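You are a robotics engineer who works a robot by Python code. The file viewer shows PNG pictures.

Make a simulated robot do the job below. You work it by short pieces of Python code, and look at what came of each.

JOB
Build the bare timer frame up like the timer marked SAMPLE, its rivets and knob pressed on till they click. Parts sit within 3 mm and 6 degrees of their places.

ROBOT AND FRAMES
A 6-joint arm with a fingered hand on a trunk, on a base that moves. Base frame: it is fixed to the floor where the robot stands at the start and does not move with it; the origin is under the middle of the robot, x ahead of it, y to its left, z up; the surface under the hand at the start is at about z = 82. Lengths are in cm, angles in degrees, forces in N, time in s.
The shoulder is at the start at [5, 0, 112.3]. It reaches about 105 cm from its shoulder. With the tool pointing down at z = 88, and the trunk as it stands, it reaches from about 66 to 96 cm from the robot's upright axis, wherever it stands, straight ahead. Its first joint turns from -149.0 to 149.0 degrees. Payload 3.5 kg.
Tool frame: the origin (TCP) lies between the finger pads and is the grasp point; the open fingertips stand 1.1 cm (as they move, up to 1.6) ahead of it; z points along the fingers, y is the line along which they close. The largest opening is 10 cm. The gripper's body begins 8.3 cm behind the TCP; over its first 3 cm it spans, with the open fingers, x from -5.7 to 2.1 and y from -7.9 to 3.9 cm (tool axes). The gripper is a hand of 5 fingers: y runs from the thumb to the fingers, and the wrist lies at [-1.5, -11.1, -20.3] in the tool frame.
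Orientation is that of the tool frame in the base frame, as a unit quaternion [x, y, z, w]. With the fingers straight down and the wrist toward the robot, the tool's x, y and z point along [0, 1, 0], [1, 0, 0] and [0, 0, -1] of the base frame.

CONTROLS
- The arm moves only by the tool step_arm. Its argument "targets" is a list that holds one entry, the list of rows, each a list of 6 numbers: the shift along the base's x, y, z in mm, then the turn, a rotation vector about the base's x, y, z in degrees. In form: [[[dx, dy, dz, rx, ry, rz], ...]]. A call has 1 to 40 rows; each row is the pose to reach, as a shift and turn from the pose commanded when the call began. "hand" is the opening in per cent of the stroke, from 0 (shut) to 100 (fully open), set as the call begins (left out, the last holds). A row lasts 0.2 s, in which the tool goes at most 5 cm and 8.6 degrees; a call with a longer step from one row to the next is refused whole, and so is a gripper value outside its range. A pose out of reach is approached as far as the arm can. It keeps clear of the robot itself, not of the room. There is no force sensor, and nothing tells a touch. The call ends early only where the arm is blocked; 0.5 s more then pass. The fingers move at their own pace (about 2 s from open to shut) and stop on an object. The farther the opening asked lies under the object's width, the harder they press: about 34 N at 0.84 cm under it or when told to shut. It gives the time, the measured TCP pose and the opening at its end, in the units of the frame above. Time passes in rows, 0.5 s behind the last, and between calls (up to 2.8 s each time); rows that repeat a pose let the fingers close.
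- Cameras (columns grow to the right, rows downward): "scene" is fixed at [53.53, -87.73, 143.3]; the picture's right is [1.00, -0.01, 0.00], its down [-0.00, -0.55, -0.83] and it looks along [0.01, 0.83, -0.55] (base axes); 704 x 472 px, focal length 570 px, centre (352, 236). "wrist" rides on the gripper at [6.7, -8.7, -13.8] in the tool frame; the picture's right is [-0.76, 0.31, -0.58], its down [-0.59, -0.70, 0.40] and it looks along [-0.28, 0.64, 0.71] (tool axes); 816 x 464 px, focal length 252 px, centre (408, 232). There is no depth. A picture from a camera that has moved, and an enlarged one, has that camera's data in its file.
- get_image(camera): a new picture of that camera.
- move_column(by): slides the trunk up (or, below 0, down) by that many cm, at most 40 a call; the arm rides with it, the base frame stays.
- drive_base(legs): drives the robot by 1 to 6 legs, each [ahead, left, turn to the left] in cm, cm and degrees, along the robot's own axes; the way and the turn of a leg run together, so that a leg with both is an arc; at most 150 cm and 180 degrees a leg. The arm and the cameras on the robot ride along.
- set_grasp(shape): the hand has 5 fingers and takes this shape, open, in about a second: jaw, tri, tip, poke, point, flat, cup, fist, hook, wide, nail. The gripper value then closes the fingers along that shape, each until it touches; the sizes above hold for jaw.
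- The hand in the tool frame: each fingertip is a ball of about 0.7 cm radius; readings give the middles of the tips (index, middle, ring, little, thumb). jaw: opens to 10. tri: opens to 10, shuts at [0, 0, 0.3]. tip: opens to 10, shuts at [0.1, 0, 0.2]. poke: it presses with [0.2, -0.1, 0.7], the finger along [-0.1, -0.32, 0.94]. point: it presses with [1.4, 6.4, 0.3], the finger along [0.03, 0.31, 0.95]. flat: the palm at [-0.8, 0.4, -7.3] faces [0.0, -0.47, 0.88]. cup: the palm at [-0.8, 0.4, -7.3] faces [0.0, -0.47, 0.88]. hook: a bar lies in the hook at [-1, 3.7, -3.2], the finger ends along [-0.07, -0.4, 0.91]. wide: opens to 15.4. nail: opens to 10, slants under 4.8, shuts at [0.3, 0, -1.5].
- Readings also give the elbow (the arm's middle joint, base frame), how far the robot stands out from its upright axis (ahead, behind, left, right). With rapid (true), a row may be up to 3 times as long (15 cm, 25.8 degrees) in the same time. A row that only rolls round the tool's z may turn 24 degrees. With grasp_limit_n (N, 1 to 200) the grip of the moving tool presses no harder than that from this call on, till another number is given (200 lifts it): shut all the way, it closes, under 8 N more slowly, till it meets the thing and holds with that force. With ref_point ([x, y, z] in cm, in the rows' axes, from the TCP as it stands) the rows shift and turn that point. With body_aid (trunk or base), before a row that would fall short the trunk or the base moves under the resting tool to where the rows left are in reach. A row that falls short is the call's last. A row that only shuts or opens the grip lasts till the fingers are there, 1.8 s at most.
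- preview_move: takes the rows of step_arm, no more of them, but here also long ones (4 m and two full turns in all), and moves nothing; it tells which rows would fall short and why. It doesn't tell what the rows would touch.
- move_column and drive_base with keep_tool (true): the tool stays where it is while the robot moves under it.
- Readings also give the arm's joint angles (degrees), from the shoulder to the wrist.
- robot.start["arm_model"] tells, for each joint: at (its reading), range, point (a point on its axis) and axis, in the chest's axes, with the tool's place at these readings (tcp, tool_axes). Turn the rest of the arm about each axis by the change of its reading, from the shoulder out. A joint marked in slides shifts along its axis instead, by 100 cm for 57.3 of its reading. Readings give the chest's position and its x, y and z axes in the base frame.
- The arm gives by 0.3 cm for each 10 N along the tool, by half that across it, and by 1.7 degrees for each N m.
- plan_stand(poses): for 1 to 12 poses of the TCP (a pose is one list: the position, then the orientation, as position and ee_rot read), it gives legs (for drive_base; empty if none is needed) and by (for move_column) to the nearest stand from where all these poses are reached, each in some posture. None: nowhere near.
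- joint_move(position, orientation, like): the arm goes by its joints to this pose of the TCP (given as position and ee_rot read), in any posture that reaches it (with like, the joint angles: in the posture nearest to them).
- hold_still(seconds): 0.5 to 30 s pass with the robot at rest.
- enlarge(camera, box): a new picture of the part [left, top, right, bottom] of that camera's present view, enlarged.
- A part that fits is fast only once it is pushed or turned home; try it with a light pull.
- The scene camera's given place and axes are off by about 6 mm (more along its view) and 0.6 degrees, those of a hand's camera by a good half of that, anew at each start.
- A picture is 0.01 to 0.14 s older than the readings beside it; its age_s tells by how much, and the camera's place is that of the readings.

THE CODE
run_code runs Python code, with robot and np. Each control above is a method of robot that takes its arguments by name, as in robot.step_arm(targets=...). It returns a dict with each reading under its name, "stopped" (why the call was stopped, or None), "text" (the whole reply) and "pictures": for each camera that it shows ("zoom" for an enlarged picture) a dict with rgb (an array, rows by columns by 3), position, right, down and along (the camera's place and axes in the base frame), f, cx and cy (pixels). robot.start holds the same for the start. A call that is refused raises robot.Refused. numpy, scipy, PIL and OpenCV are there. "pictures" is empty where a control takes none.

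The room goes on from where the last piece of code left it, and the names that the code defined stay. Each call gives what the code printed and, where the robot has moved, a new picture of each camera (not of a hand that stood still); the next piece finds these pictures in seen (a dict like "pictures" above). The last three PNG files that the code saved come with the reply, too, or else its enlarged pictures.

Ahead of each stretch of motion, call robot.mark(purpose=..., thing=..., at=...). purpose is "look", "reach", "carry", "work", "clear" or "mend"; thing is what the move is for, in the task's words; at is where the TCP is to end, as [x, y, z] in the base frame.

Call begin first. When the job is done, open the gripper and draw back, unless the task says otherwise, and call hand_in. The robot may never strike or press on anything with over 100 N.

Request:
begin()

```text
The code runs in /workdir/runs/start0.
time_s: 0.0
position: [40.33, -48.33, 116.61]
ee_rot: [0.707, 0.707, 0.0, 0.0]
grip_width: 9.98
shape: jaw
fingertips: [[0.58, 5.49, -0.05], [-1.11, 5.74, 0.39], [-2.81, 5.73, -0.02], [-4.28, 5.22, -2.06], [0.01, -5.83, 0.3]]
joint angles: [64.0, 114.0, 0.0, 7.2, 32.9, -94.8, -55.4]
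elbow: [25.18, -41.41, 132.83]
trunk travel left (down, up): [-61.8, 9.2]
robot x, y, heading: [-0.29, 0.21, 0.0]
stands out: [47.5, 31.0, 31.0, 54.9]
chest position: [0.01, -0.03, 112.28]
chest axes: [[1.0, 0.0, 0.0], [0.0, 1.0, 0.0005], [0.0, -0.0005, 1.0]]
at 0 s; pictures: scene, wrist
```

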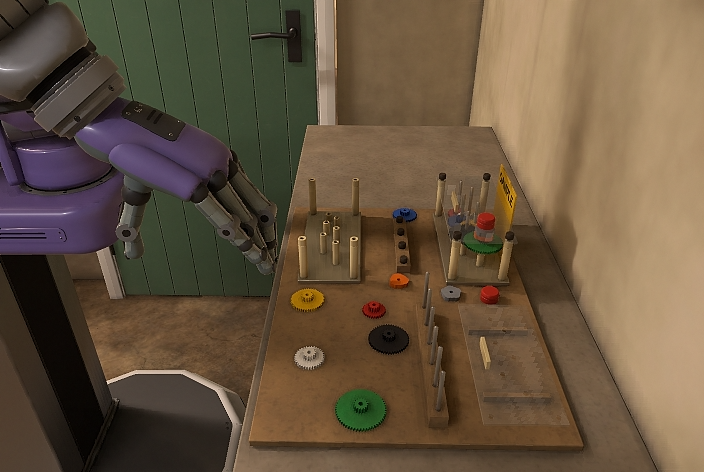

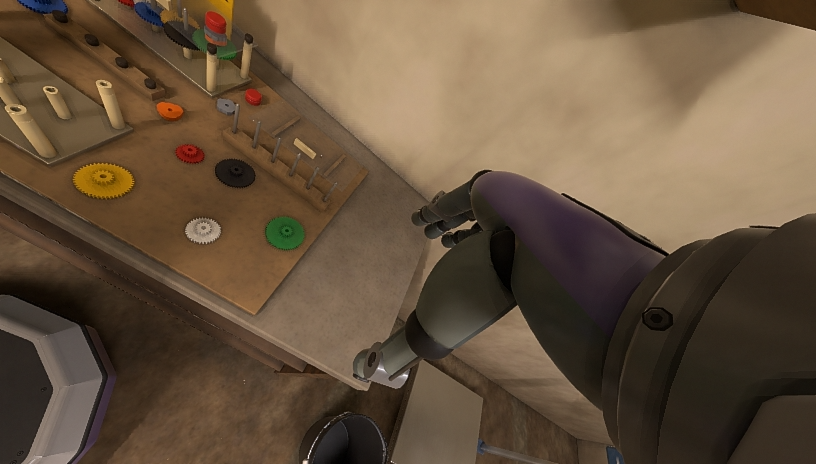

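```python
print({k:v for k,v in robot.start.items() if k not in('pictures','text')})
for c,p in robot.start['pictures'].items():
    print(c,{k:v for k,v in p.items() if k!='rgb'})
r=robot.enlarge(camera='scene',box=[420,150,540,300])
print(r['text'])
r=robot.enlarge(camera='scene',box=[280,160,430,300])
r=robot.enlarge(camera='scene',box=[400,260,580,440])
```

```text
{'stopped': None, 'time_s': 0.0, 'position': [40.33, -48.33, 116.61], 'ee_rot': [0.707, 0.707, 0.0, 0.0], 'grip_width': 9.98, 'shape': 'jaw', 'fingertips': [[0.58, 5.49, -0.05], [-1.11, 5.74, 0.39], [-2.81, 5.73, -0.02], [-4.28, 5.22, -2.06], [0.01, -5.83, 0.3]], 'joint angles': [64.0, 114.0, 0.0, 7.2, 32.9, -94.8, -55.4], 'elbow': [25.18, -41.41, 132.83], 'trunk travel left (down, up)': [-61.8, 9.2], 'robot x, y, heading': [-0.29, 0.21, 0.0], 'stands out': [47.5, 31.0, 31.0, 54.9], 'chest position': [0.01, -0.03, 112.28], 'chest axes': [[1.0, 0.0, 0.0], [0.0, 1.0, 0.0005], [0.0, -0.0005, 1.0]], 'arm_model': {'at': [63.96, 114.04, 0.0, 7.22, 32.86, -94.82, -55.43], 'range': [[-147.0, 147.0], [38.0, 138.0], [0.0, 0.0], [0.0, 19.0], [-164.0, 164.0], [-115.0, 115.0], [-172.0, 172.0]], 'point': [[5.0, 0.05, -12.97], [4.99, 0.06, 0.03], [19.43, -29.47, 14.71], [25.29, -41.45, 20.67], [25.29, -41.45, 20.67], [29.29, -49.66, 24.75], [33.21, -49.66, 19.55]], 'axis': [[0.0, -0.0005, -1.0], [-0.8985, -0.4391, 0.0002], [0.0, 0.0, 0.0], [0.401, -0.8203, 0.4078], [0.401, -0.8203, 0.4078], [-0.6576, -0.5677, -0.4952], [0.6018, -0.0005, -0.7986]], 'slides': [False, False, False, True, False, False, False], 'tcp': [40.42, -48.17, 4.45], 'tool_axes': [[0.0001, 1.0, -0.0006], [1.0, -0.0001, 0.0], [0.0, -0.0006, -1.0]]}}
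scene {'position': array([ 53.53, -87.73, 143.3 ]), 'right': array([ 1.   , -0.008,  0.   ]), 'down': array([-0.0044, -0.5517, -0.834 ]), 'along': array([ 0.0066,  0.834 , -0.5517]), 'f': 569.8, 'cx': 352.0, 'cy': 236.0, 'age_s': 0.112}
wrist {'position': array([ 31.77, -41.77, 130.39]), 'right': array([ 0.3071, -0.7561,  0.5781]), 'down': array([-0.7017, -0.5902, -0.3991]), 'along': array([ 0.6429, -0.2831, -0.7118]), 'f': 252.5, 'cx': 408.0, 'cy': 232.0, 'age_s': 0.016}
3.15 times; it has an f, cx and cy of its own
at 0 s; pictures: 002_zoom.png, 003_zoom.png, 004_zoom.png
```

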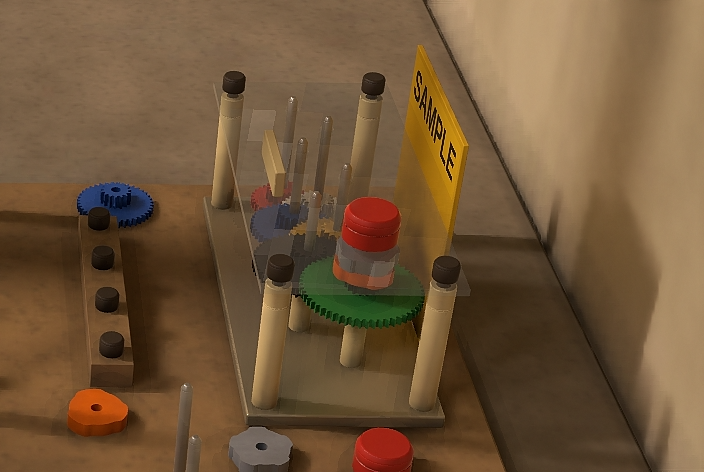

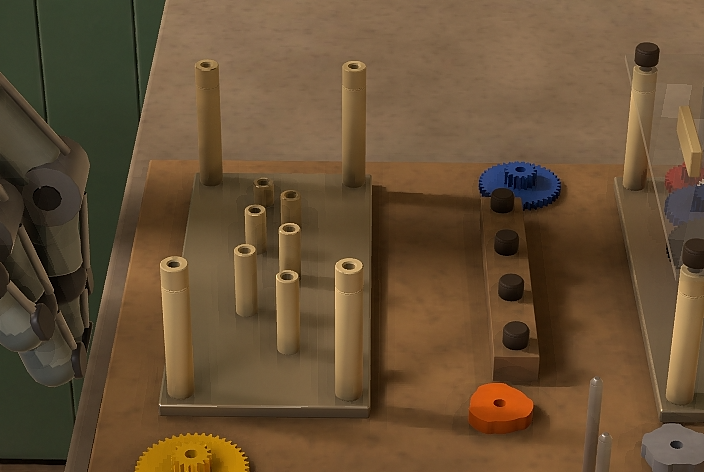

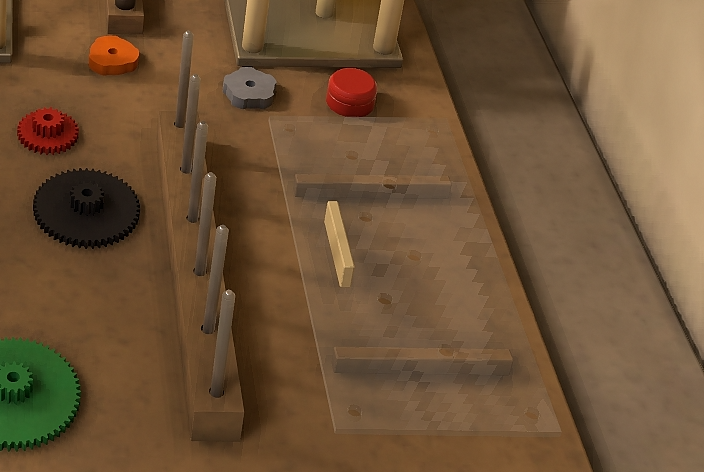

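```python
r=robot.enlarge(camera='scene',box=[425,165,525,235])
r=robot.enlarge(camera='scene',box=[425,205,525,290])
r=robot.enlarge(camera='wrist',box=[110,0,270,110])
```

```text
at 0 s; pictures: 005_zoom.png, 006_zoom.png, 007_zoom.png
```

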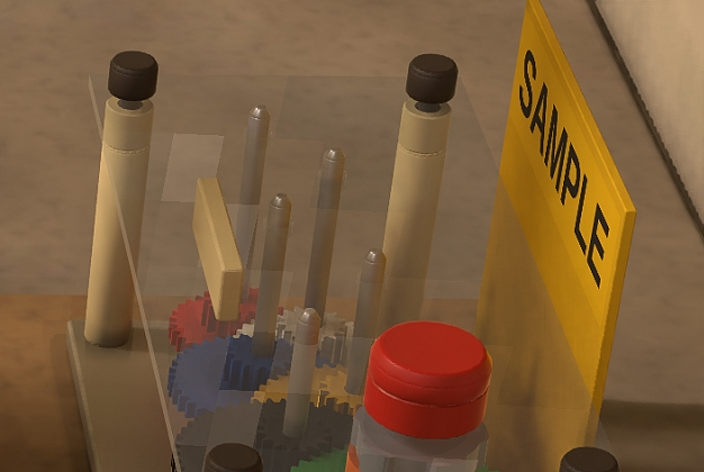

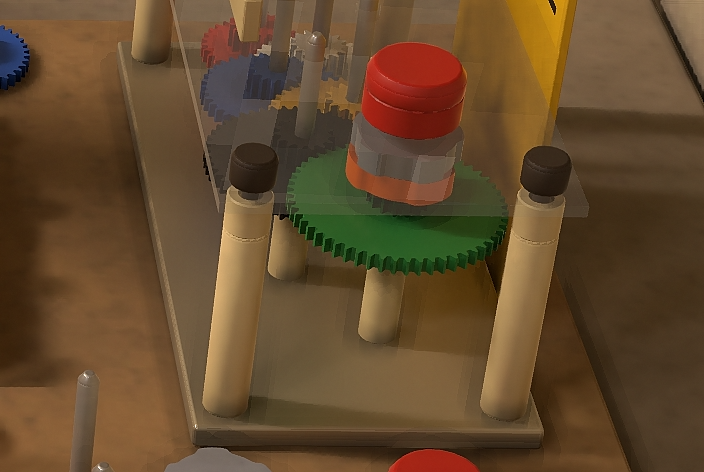

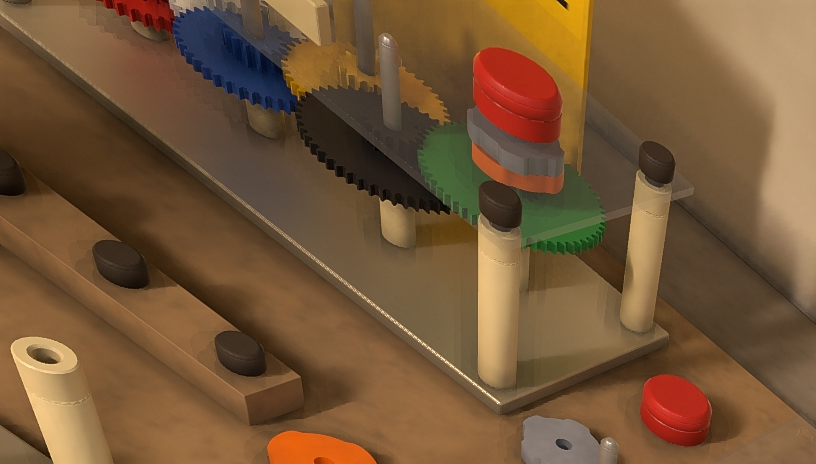

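```python
import cv2, pickle, os
from PIL import Image, ImageDraw
from scipy.spatial.transform import Rotation as Rot
from scipy.optimize import least_squares
np.set_printoptions(precision=2,suppress=True,linewidth=160)
def ray(p,u,v):
    d=np.array(p['along'])+np.array(p['right'])*(u-p['cx'])/p['f']+np.array(p['down'])*(v-p['cy'])/p['f']
    return np.array(p['position'],float),d/np.linalg.norm(d)
def onz(p,u,v,z):
    o,d=ray(p,u,v); return o+d*(z-o[2])/d[2]
def proj(p,X):
    X=np.asarray(X,float)-np.array(p['position'])
    z=X@np.array(p['along'])
    return np.stack([p['cx']+p['f']*(X@np.array(p['right']))/z,p['cy']+p['f']*(X@np.array(p['down']))/z],-1)
def tri(obs):
    A=np.zeros((3,3));b=np.zeros(3);rs=[]
    for p,u,v in obs:
        o,d=ray(p,u,v);M=np.eye(3)-np.outer(d,d);A+=M;b+=M@o;rs.append((o,d))
    X=np.linalg.solve(A,b)
    return X,[float(np.linalg.norm(np.cross(X-o,d))) for o,d in rs]
def zoom(cam,box):
    r=robot.enlarge(camera=cam,box=list(box)); return r['pictures']['zoom']
Z={}
Z['s_frame']=zoom('scene',[280,170,397,290])
Z['w_frame']=zoom('wrist',[0,50,200,190])
Z['w_mid']=zoom('wrist',[140,70,370,220])
for k,p in Z.items(): print(k,{a:b for a,b in p.items() if a!='rgb'},p['rgb'].shape)
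```

```text
s_frame {'position': array([ 53.53, -87.73, 143.3 ]), 'right': array([ 1.  , -0.01,  0.  ]), 'down': array([-0.  , -0.55, -0.83]), 'along': array([ 0.01,  0.83, -0.55]), 'f': 2241.3, 'cx': 405.1, 'cy': 259.6, 'age_s': 0.112} (472, 704, 3)
w_frame {'position': array([ 31.77, -41.77, 130.39]), 'right': array([ 0.31, -0.76,  0.58]), 'down': array([-0.7 , -0.59, -0.4 ]), 'along': array([ 0.64, -0.28, -0.71]), 'f': 836.8, 'cx': 1352.2, 'cy': 603.2, 'age_s': 0.016} (464, 816, 3)
w_mid {'position': array([ 31.77, -41.77, 130.39]), 'right': array([ 0.31, -0.76,  0.58]), 'down': array([-0.7 , -0.59, -0.4 ]), 'along': array([ 0.64, -0.28, -0.71]), 'f': 781.0, 'cx': 881.3, 'cy': 501.1, 'age_s': 0.016} (464, 816, 3)
at 0 s; pictures: 008_zoom.png, 009_zoom.png, 010_zoom.png
```

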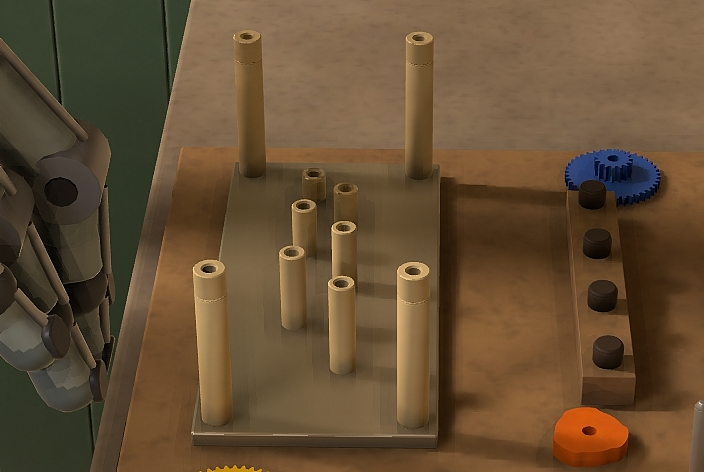

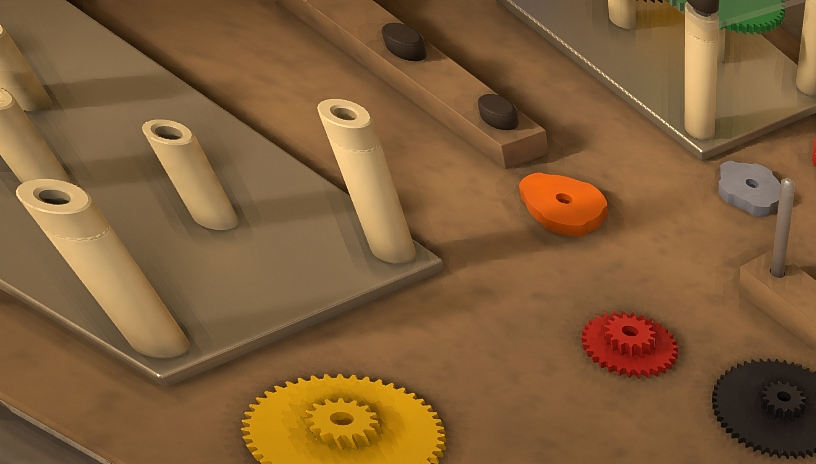

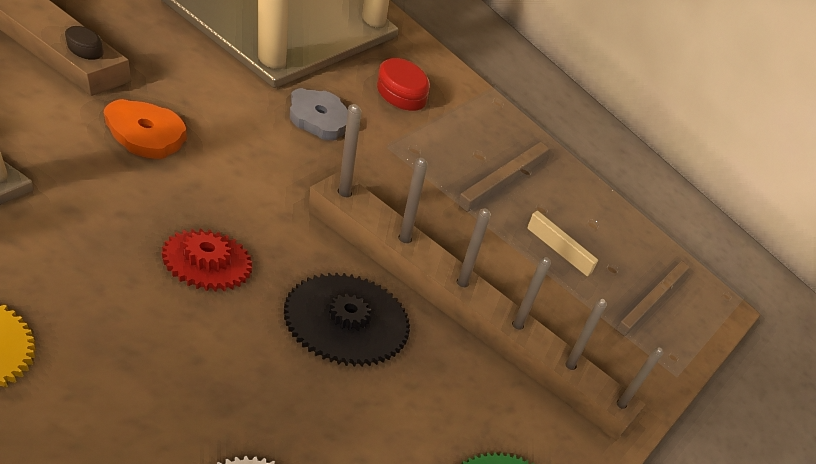

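```python
S0=robot.start['pictures']['scene'];W0=robot.start['pictures']['wrist']
sf,wf,wm=Z['s_frame'],Z['w_frame'],Z['w_mid']
for n,o in {'postNL':[(sf,209,268),(wf,54,196)],'postNR':[(sf,413.5,270),(wf,343,113)],'boss6':[(sf,341.5,283),(wf,168,131)],
 'orange':[(sf,589.5,431),(wf,564,199)],'frameNL':[(sf,192,434),(wf,162,378)],'frameNR':[(sf,438,436),(wf,442,260)],
 'red':[(S0,374,305),(wm,207,247)],'black':[(S0,389,334),(wm,351,308)],'yellow':[(S0,307.5,294.5),(wf,343,419)],
 'pin0':[(S0,427.5,272),(wm,354,106)],'pin5':[(S0,443,371),(wm,659,349)],'boardc':[(S0,583,447),(wm,759,315)],'boardc2':[(S0,249,440),(W0,255,311)],
 'knob':[(S0,490,291),(wm,403,77)],'grey':[(S0,451.5,291.5),(wm,320,109)],'riv4':[(sf,608,346),(wf,498,104)]}.items():
    print(n,*tri(o))
print(robot.start['text'])
```

```text
postNL [45.92 -8.93 90.85] [0.06365078244947736, 0.06365078244949503]
postNR [54.58 -9.22 90.97] [0.1312291948027517, 0.13122919480274872]
boss6 [51.44 -5.22 87.63] [0.14697440012159352, 0.14697440012160337]
orange [ 62.29 -10.28  83.24] [0.18353010162385844, 0.18353010162387143]
frameNL [ 44.86 -10.18  82.95] [0.044573610067224795, 0.04457361006722719]
frameNR [ 55.65 -10.46  83.07] [0.11848044120292207, 0.11848044120291643]
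red [ 57.7  -17.72  83.87] [0.15276364577041202, 0.15276364577042129]
black [ 59.68 -24.51  83.95] [0.1540102232525094, 0.15401022325250957]
yellow [ 46.82 -15.    83.74] [0.025380531262480625, 0.02538053126248817]
pin0 [ 65.51 -19.34  91.72] [0.1925368567817728, 0.19253685678176238]
pin5 [ 64.92 -39.56  92.  ] [0.10204545039057632, 0.10204545039056763]
boardc [ 82.58 -43.51  82.91] [0.2724442878586115, 0.272444287858589]
boardc2 [ 41.15 -42.23  82.77] [0.1549303871716225, 0.1549303871716291]
knob [ 76.86 -14.81  84.33] [0.20509592964053064, 0.20509592964053686]
grey [ 70.79 -13.74  83.4 ] [0.21044951913147839, 0.2104495191314795]
riv4 [63.4  -6.18 84.97] [0.2943982941105888, 0.2943982941105934]
time_s: 0.0
position: [40.33, -48.33, 116.61]
ee_rot: [0.707, 0.707, 0.0, 0.0]
grip_width: 9.98
shape: jaw
fingertips: [[0.58, 5.49, -0.05], [-1.11, 5.74, 0.39], [-2.81, 5.73, -0.02], [-4.28, 5.22, -2.06], [0.01, -5.83, 0.3]]
joint angles: [64.0, 114.0, 0.0, 7.2, 32.9, -94.8, -55.4]
elbow: [25.18, -41.41, 132.83]
trunk travel left (down, up): [-61.8, 9.2]
robot x, y, heading: [-0.29, 0.21, 0.0]
stands out: [47.5, 31.0, 31.0, 54.9]
chest position: [0.01, -0.03, 112.28]
chest axes: [[1.0, 0.0, 0.0], [0.0, 1.0, 0.0005], [0.0, -0.0005, 1.0]]
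at 0 s; pictures: none, as the robot has not moved
```

```python
q0=[0.7071,0.7071,0,0]
poses=[[46.8,-15,83.5]+q0,[47.5,-27.5,83.5]+q0,[46.8,-15,98]+q0,[45.9,-9,93]+q0,[45.9,12.5,93]+q0,[76.9,-14.8,83.5]+q0,[73,-30,85]+q0,[65,-39.6,91]+q0,[63.8,11,83.5]+q0,[50,10,102]+q0]
print(robot.plan_stand(poses=poses))
Z['s_hand']=zoom('scene',[90,90,300,290])
Z['s_gears']=zoom('scene',[280,275,420,375])
Z['s_green']=zoom('scene',[325,355,465,445])
```

```text
{'stopped': None, 'text': 'legs: None\nby: None', 'legs': None, 'by': None, 'pictures': {}}
at 0 s; pictures: scene, wrist, 012_zoom.png, 013_zoom.png, 014_zoom.png
```

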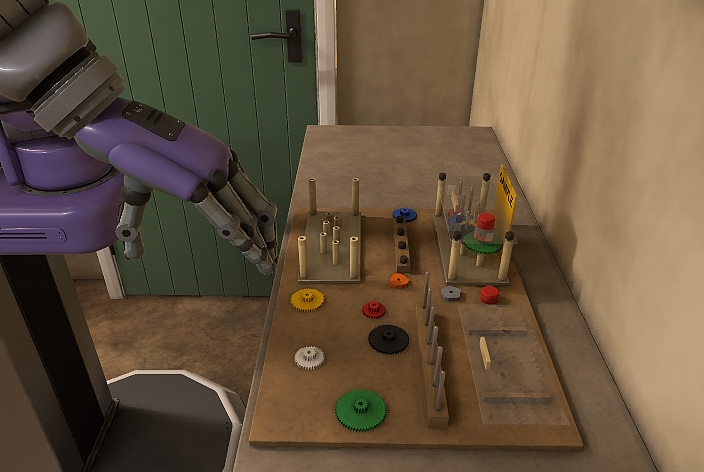

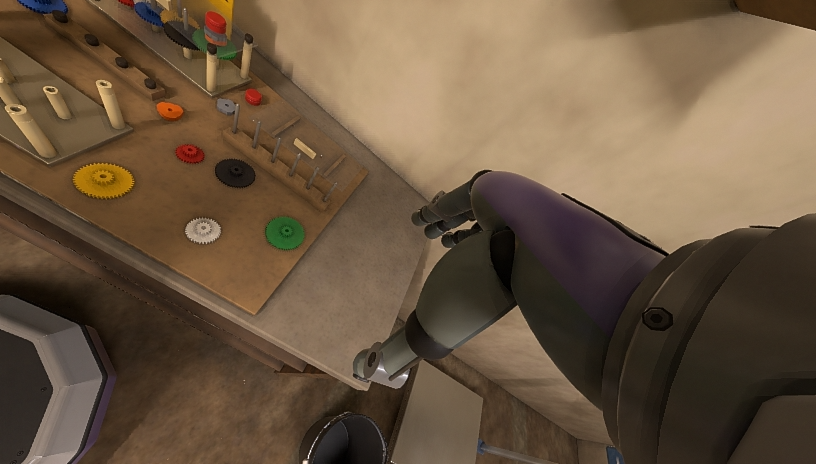

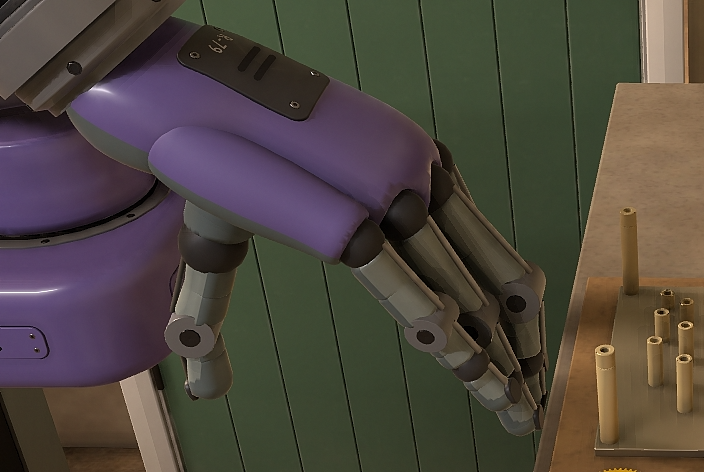

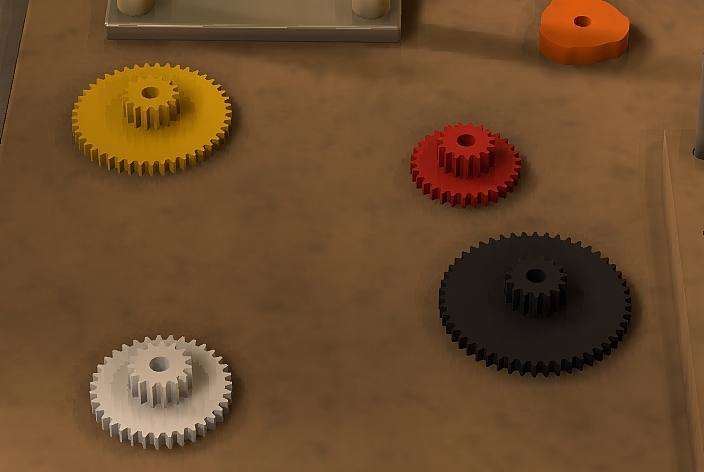

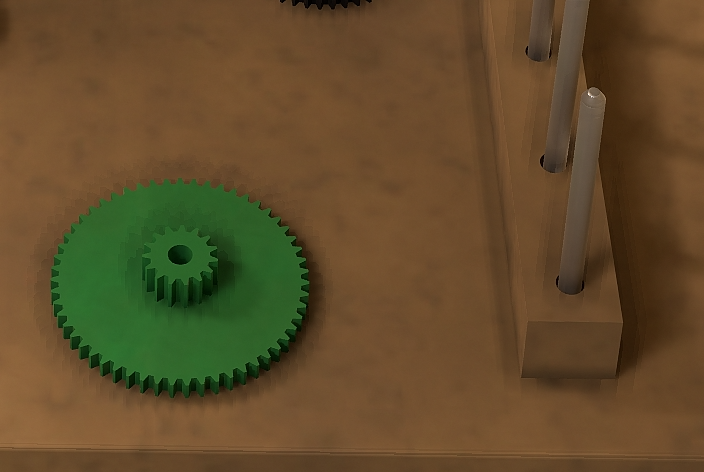

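```python
AM=robot.start['arm_model']
def fk(q):
    T=np.eye(4)
    for i in range(7):
        d=q[i]-AM['at'][i];a=np.array(AM['axis'][i]);p=np.array(AM['point'][i])
        M=np.eye(4)
        if np.linalg.norm(a)<.1: continue
        a=a/np.linalg.norm(a)
        if AM['slides'][i]: M[:3,3]=a*d*100/57.3
        else:
            R=Rot.from_rotvec(a*np.radians(d)).as_matrix();M[:3,:3]=R;M[:3,3]=p-R@p
        T=T@M
    E=np.eye(4);E[:3,:3]=np.array(AM['tool_axes']).T;E[:3,3]=AM['tcp']
    return T@E
R0=np.array([[0,1,0],[1,0,0],[0,0,-1.]]).T
def RY(yaw): return Rot.from_euler('z',yaw,degrees=True).as_matrix()@R0
def ik(P,R,chest):
    def f(x):
        q=[x[0],x[1],0,x[2],x[3],x[4],x[5]];T=fk(q)
        return np.r_[T[:3,3]+chest-P,20*Rot.from_matrix(T[:3,:3]@R.T).as_rotvec()]
    s=least_squares(f,[10,90,8,10,-60,-10]);return s.x,s.cost
print(fk(AM['at']))
for p in poses:
    print(p[:3],ik(np.array(p[:3]),RY(0),np.array([-18,-12,112.3]))[0], robot.plan_stand(poses=[p])['text'].replace('\n',' '))
```

```text
[[  0.     1.     0.    40.42]
 [  1.    -0.    -0.   -48.17]
 [ -0.     0.    -1.     4.45]
 [  0.     0.     0.     1.  ]]
[46.8, -15, 83.5] [  5.34  80.09   0.93   4.71 -43.31  -7.68] legs: [[-15.0, 0.0, 0.0]] by: 0.0
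[47.5, -27.5, 83.5] [ 19.05  80.71   2.82  15.78 -46.36 -26.44] legs: [[0.0, 7.5, 0.0]] by: 0.0
[46.8, -15, 98] [  5.35  96.95   0.71   3.73 -60.13  -6.12] legs: [[-15.0, 0.0, 0.0]] by: 0.0
[45.9, -9, 93] [ -1.73  91.15  -0.11  -1.26 -54.18   2.14] legs: [[-15.0, 7.5, 0.0]] by: 0.0
[45.9, 12.5, 93] [-25.65  91.05   2.87 -17.84 -58.14  30.65] legs: [[-15.0, -7.5, 0.0]] by: 0.0
[76.9, -14.8, 83.5] [  3.16  83.82  17.96   2.63 -46.9   -4.31] legs: [] by: 0.0
[73, -30, 85] [ 14.64  84.8   17.02  11.6  -49.3  -19.39] legs: [] by: 0.0
[65, -39.6, 91] [ 23.56  89.17  14.3   16.94 -55.74 -28.91] legs: [] by: 0.0
[63.8, 11, 83.5] [-18.08  82.96  12.38 -14.47 -48.27  24.39] legs: [] by: 0.0
[50, 10, 102] [-21.5  100.14   4.95 -13.98 -65.75  23.32] legs: [[-15.0, 0.0, 0.0]] by: 0.0
at 0 s; pictures: scene, wrist
```

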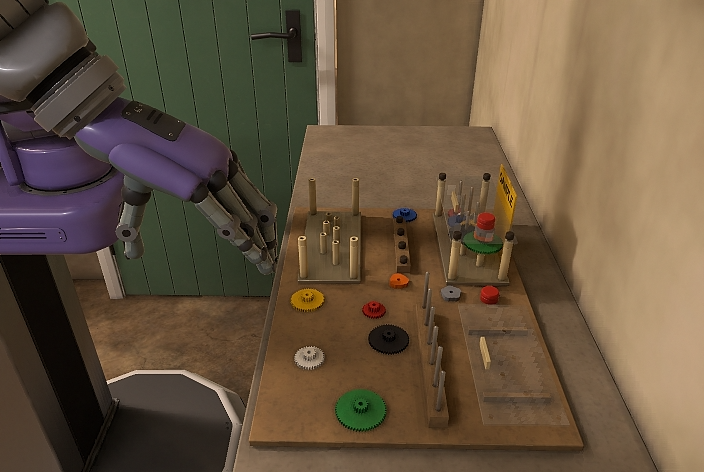

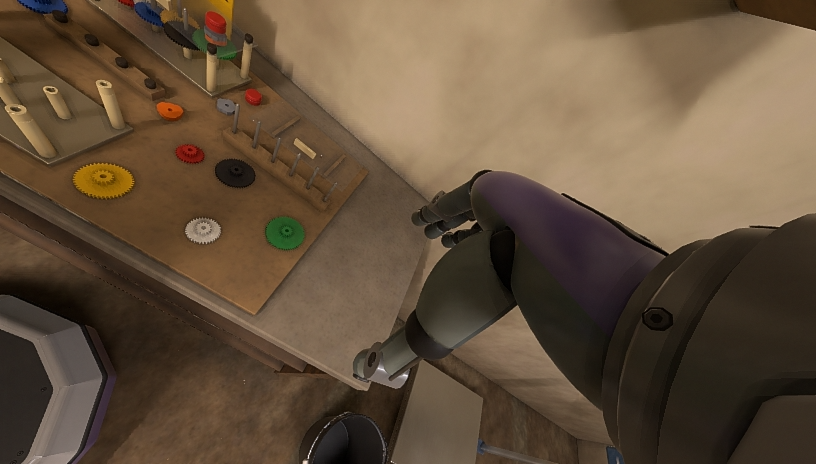

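```python
def mosaic(cam,box,k=6):
    # stitched k-times picture of box, returns a camera dict
    full=(S0 if cam=='scene' else W0);H,W=full['rgb'].shape[:2]
    tw,th=int(W/k),int(H/k)
    l,t,r,b=[int(v) for v in box]
    out=np.zeros(((b-t)*k,(r-l)*k,3),np.float32);wt=np.zeros(out.shape[:2],np.float32)
    f=full['f']*k;cx=(full['cx']-l)*k;cy=(full['cy']-t)*k
    xs=list(range(l,max(r-tw,l),tw-4))+[max(r-tw,l)];ys=list(range(t,max(b-th,t),th-4))+[max(b-th,t)]
    for y in ys:
        for x in xs:
            x=max(0,min(x,W-tw));y=max(0,min(y,H-th))
            p=robot.enlarge(camera=cam,box=[x,y,x+tw,y+th])['pictures']['zoom']
            s=f/p['f']
            # pixel centres at i+0.5
            M=np.array([[s,0,cx-0.5-s*(p['cx']-0.5)],[0,s,cy-0.5-s*(p['cy']-0.5)]])
            im=cv2.warpAffine(p['rgb'].astype(np.float32),M,(out.shape[1],out.shape[0]),flags=cv2.INTER_CUBIC)
            m=np.zeros(p['rgb'].shape[:2],np.float32);m[3:-3,3:-3]=1
            m=(cv2.warpAffine(m,M,(out.shape[1],out.shape[0]))>.99).astype(np.float32)
            out+=im*m[...,None];wt+=m
    q={a:p[a] for a in('position','right','down','along')}
    q.update(f=f,cx=cx,cy=cy,cam=cam,rgb=np.clip(out/np.maximum(wt,1e-6)[...,None],0,255).astype(np.uint8))
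    return q
def show(p,box=None,name='a.png',k=1,marks=(),grid=50,gain=1.0):
    im=p['rgb'] if isinstance(p,dict) else p
    if box is None: box=[0,0,im.shape[1],im.shape[0]]
    l,t,r,b=[int(v) for v in box];l=max(l,0);t=max(t,0);r=min(r,im.shape[1]);b=min(b,im.shape[0])
    c=np.clip(im[t:b,l:r].astype(float)*gain,0,255).astype(np.uint8)
    I=Image.fromarray(c).resize((int((r-l)*k),int((b-t)*k)),Image.BICUBIC);d=ImageDraw.Draw(I)
    if grid:
        for x in range((l//grid+1)*grid,r,grid): d.line([((x-l)*k,0),((x-l)*k,6)],fill='cyan');d.text(((x-l)*k+2,6),str(x),fill='cyan')
        for y in range((t//grid+1)*grid,b,grid): d.line([(0,(y-t)*k),(6,(y-t)*k)],fill='cyan');d.text((8,(y-t)*k-4),str(y),fill='cyan')
    for m in marks:
        m=np.atleast_2d(np.array(m,float));xy=[((a-l)*k,(b_-t)*k) for a,b_ in m]
        if len(xy)==1:
            x,y=xy[0];d.line([(x-4,y),(x+4,y)],fill='lime');d.line([(x,y-4),(x,y+4)],fill='lime')
        else:
            for x,y in xy: d.point((x,y),fill='lime')
    if name: I.save(name)
    return I
import time;t0=time.time()
MS=mosaic('scene',[240,160,592,455]);print(time.time()-t0,MS['rgb'].shape)
MW0=mosaic('wrist',[0,0,380,320]);print(time.time()-t0,MW0['rgb'].shape)
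show(MS,[320,60,780,780],'a.png',k=1.5,gain=1.3)
show(MS,[1120,0,1700,780],'b.png',k=1.5,gain=1.5)
show(MS,[1000,600,1900,1650],'c.png',k=1,gain=1.4)
```

```text
18.59426736831665 (1770, 2112, 3)
36.52148175239563 (1920, 2280, 3)
at 0 s; pictures: a.png, b.png, c.png
```

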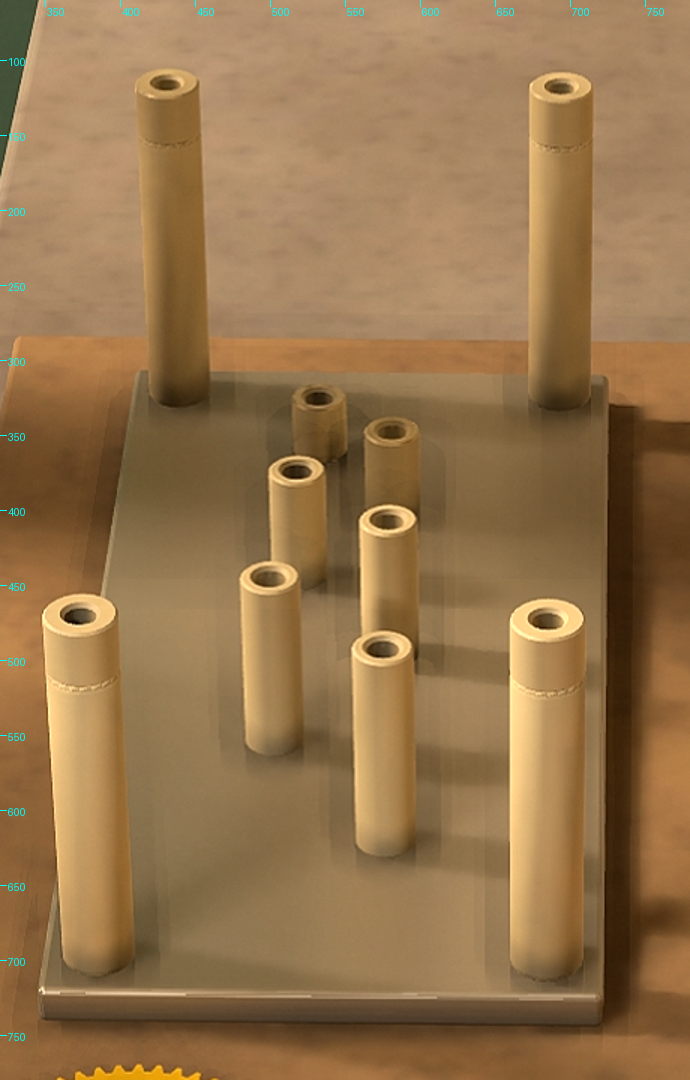

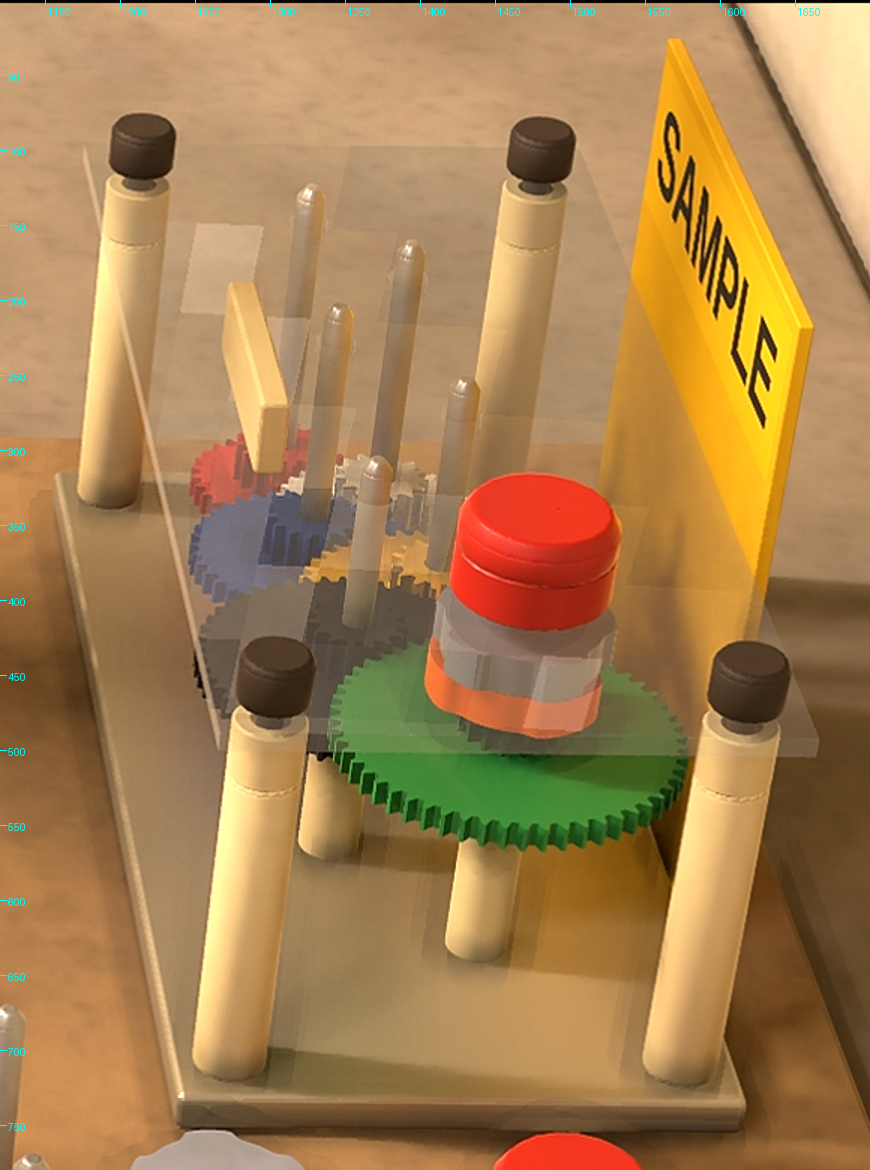

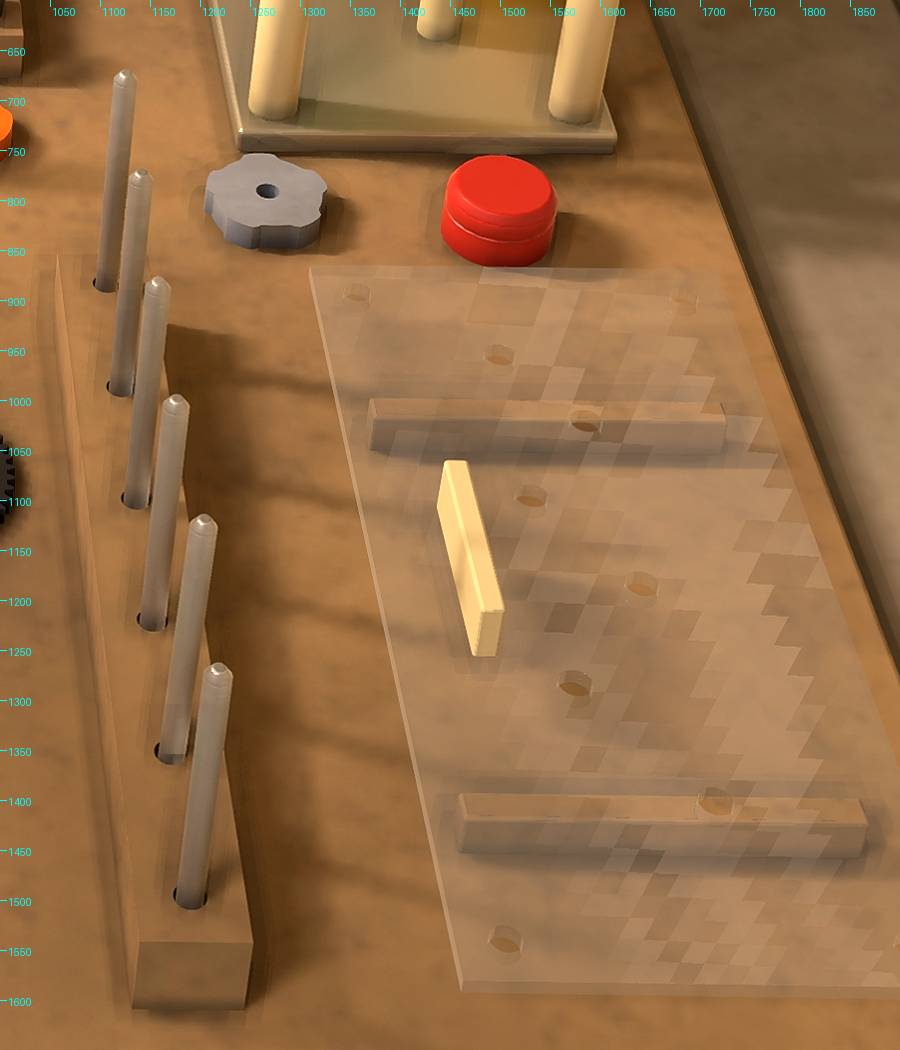

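```python
show(MS,[760,250,1120,960],'a.png',k=1.5,gain=1.4)
show(MW0,[0,300,1300,1250],'b.png',k=1,gain=1.2,grid=100)
show(MW0,[1100,450,2280,1550],'c.png',k=1,gain=1.3,grid=100)
```

```text
at 0 s; pictures: a.png, b.png, c.png
```

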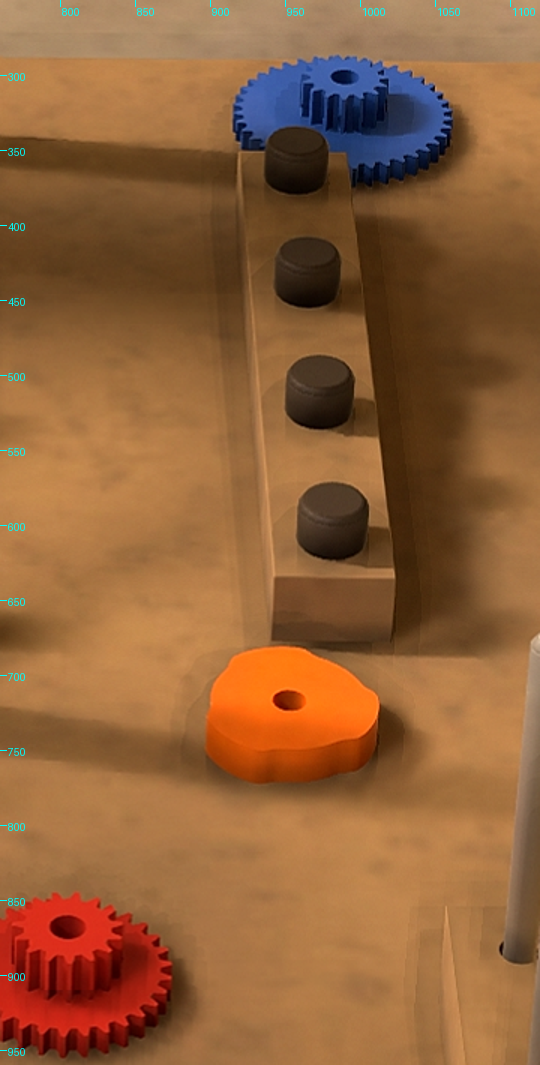

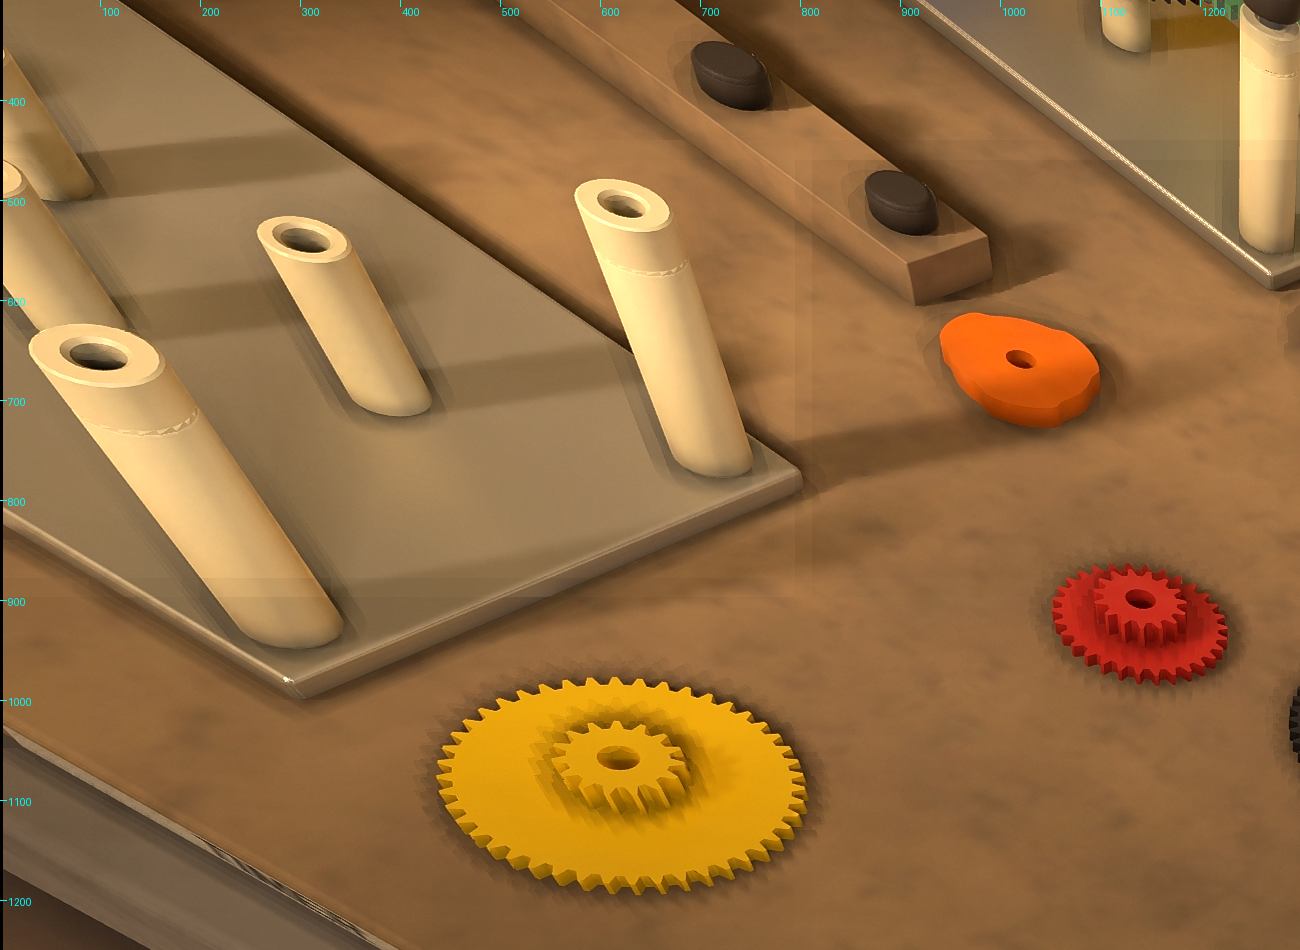

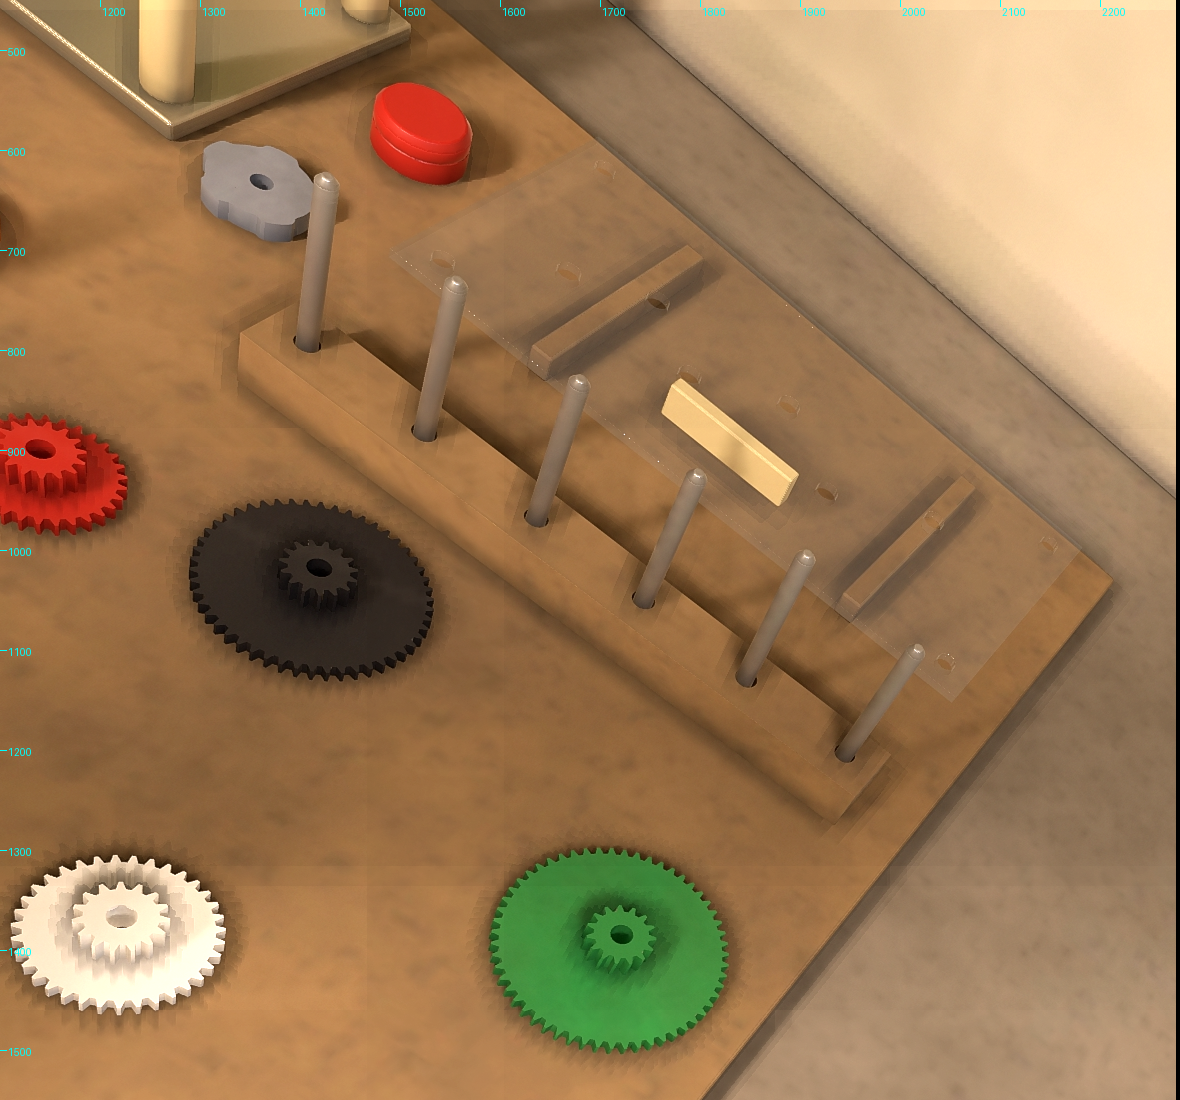

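```python
from scipy.ndimage import map_coordinates, gaussian_filter
from scipy.optimize import minimize
TH=np.linspace(0,2*np.pi,72,endpoint=False)
def circ(X,r,th=TH): return np.array(X,float)+r*np.c_[np.cos(th),np.sin(th),0*th]
def fitcirc(p,uv,z,r,search=5,rfree=0.12,th=TH,sig=0.9):
    X0=onz(p,uv[0],uv[1],z);c0=proj(p,circ(X0,r*1.5))
    l,t=np.maximum((c0.min(0)-search-12).astype(int),0);rr,b=(c0.max(0)+search+12).astype(int)
    im=p['rgb'][t:b,l:rr].astype(float)
    gx=gaussian_filter(im,(sig,sig,0),order=(0,1,0));gy=gaussian_filter(im,(sig,sig,0),order=(1,0,0))
    def sc(x):
        X=onz(p,uv[0]+x[0],uv[1]+x[1],z);R_=r*(1+np.clip(x[2]/20,-rfree,rfree))
        c=proj(p,circ(X,R_,th));tn=proj(p,circ(X,R_,th+0.01))-c;tn/=np.linalg.norm(tn,axis=1)[:,None]
        co=[c[:,1]-t-.5,c[:,0]-l-.5];s=0
        for k in range(3): s=s+(map_coordinates(gx[...,k],co,order=1)*tn[:,1]-map_coordinates(gy[...,k],co,order=1)*tn[:,0])**2
        return -np.mean(s**0.3)
    g=[(sc([a,b_,c]),a,b_,c) for a in np.arange(-search,search+.1,max(1,search/6)) for b_ in np.arange(-search,search+.1,max(1,search/6)) for c in ((-1.2,0,1.2) if rfree else (0,))]
    x0=np.array(min(g)[1:],float)
    s=minimize(sc,x0,method='Nelder-Mead',options=dict(xatol=.03,initial_simplex=np.vstack([x0,x0+np.eye(3)*.6])))
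    return np.array(uv)+s.x[:2],r*(1+np.clip(s.x[2]/20,-rfree,rfree))
def sheet(items,name='a.png',h=45,k=2,cols=7,gain=1.3):
    n=len(items);w=int(2*h*k);I=Image.new('RGB',(w*min(cols,n),w*((n+cols-1)//cols)))
    for i,(lab,p,uv,marks) in enumerate(items):
        u,v=int(uv[0]),int(uv[1])
        J=show(p,[u-h,v-h,u+h,v+h],None,k,marks,0,gain);ImageDraw.Draw(J).text((2,2),f'{lab} {max(u-h,0)},{max(v-h,0)}',fill='cyan');I.paste(J,((i%cols)*w,(i//cols)*w))
    I.save(name)
V={'S':MS,'W0':MW0};OBS={}
def addc(v,n,uv,z,r,**k):
    u,rr=fitcirc(V[v],uv,z,r,**k);OBS[v,n]=u
    return (f'{n} r{rr:.2f}',V[v],u,[proj(V[v],circ(onz(V[v],*u,z),rr)),u])
it=[]
for n,uv,z,r in [('pFL',(431.7,115),91,.7),('pFR',(694,118),91,.7),('pNL',(372.7,469),91,.7),('pNR',(684.7,472.7),91,.7),('b1',(533,325.3),84.6,.38),('b2',(581.3,347),85.2,.38),('b3',(518,373.3),85.8,.38),('b4',(578.7,406),86.4,.38),('b5',(499.3,444),87,.38),('b6',(574.7,491.3),87.6,.38),
  ('blue',(989.5,301),83.8,.34),('orange',(952.7,716.5),83.3,.34),('red',(805,867.5),83.8,.34),('grey',(1267,790),83.3,.34),('yellow',(418,801),83.8,.34),('white',(430,1125),83.8,.34),('black',(878,1019),83.8,.34),('green',(725,1473),83.8,.34)]:
    it.append(addc('S',n,uv,z,r,search=10 if n in('yellow','white','black','green') else 4))
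for n,uv,z,r in [('pNL',(97,653),91,.7),('pNR',(623,505),91,.7),('b6',(304,540),87.6,.38),('orange',(1021,659),83.3,.34),('red',(1140,899),83.8,.34),('grey',(1361,632),83.3,.34),('yellow',(619,1057),83.8,.34),('white',(1221,1366),83.8,.34),('black',(1419,1018),83.8,.34),('green',(1722,1385),83.8,.34)]:
    it.append(addc('W0',n,uv,z,r))
sheet(it)
```

```text
at 0 s; pictures: a.png
```

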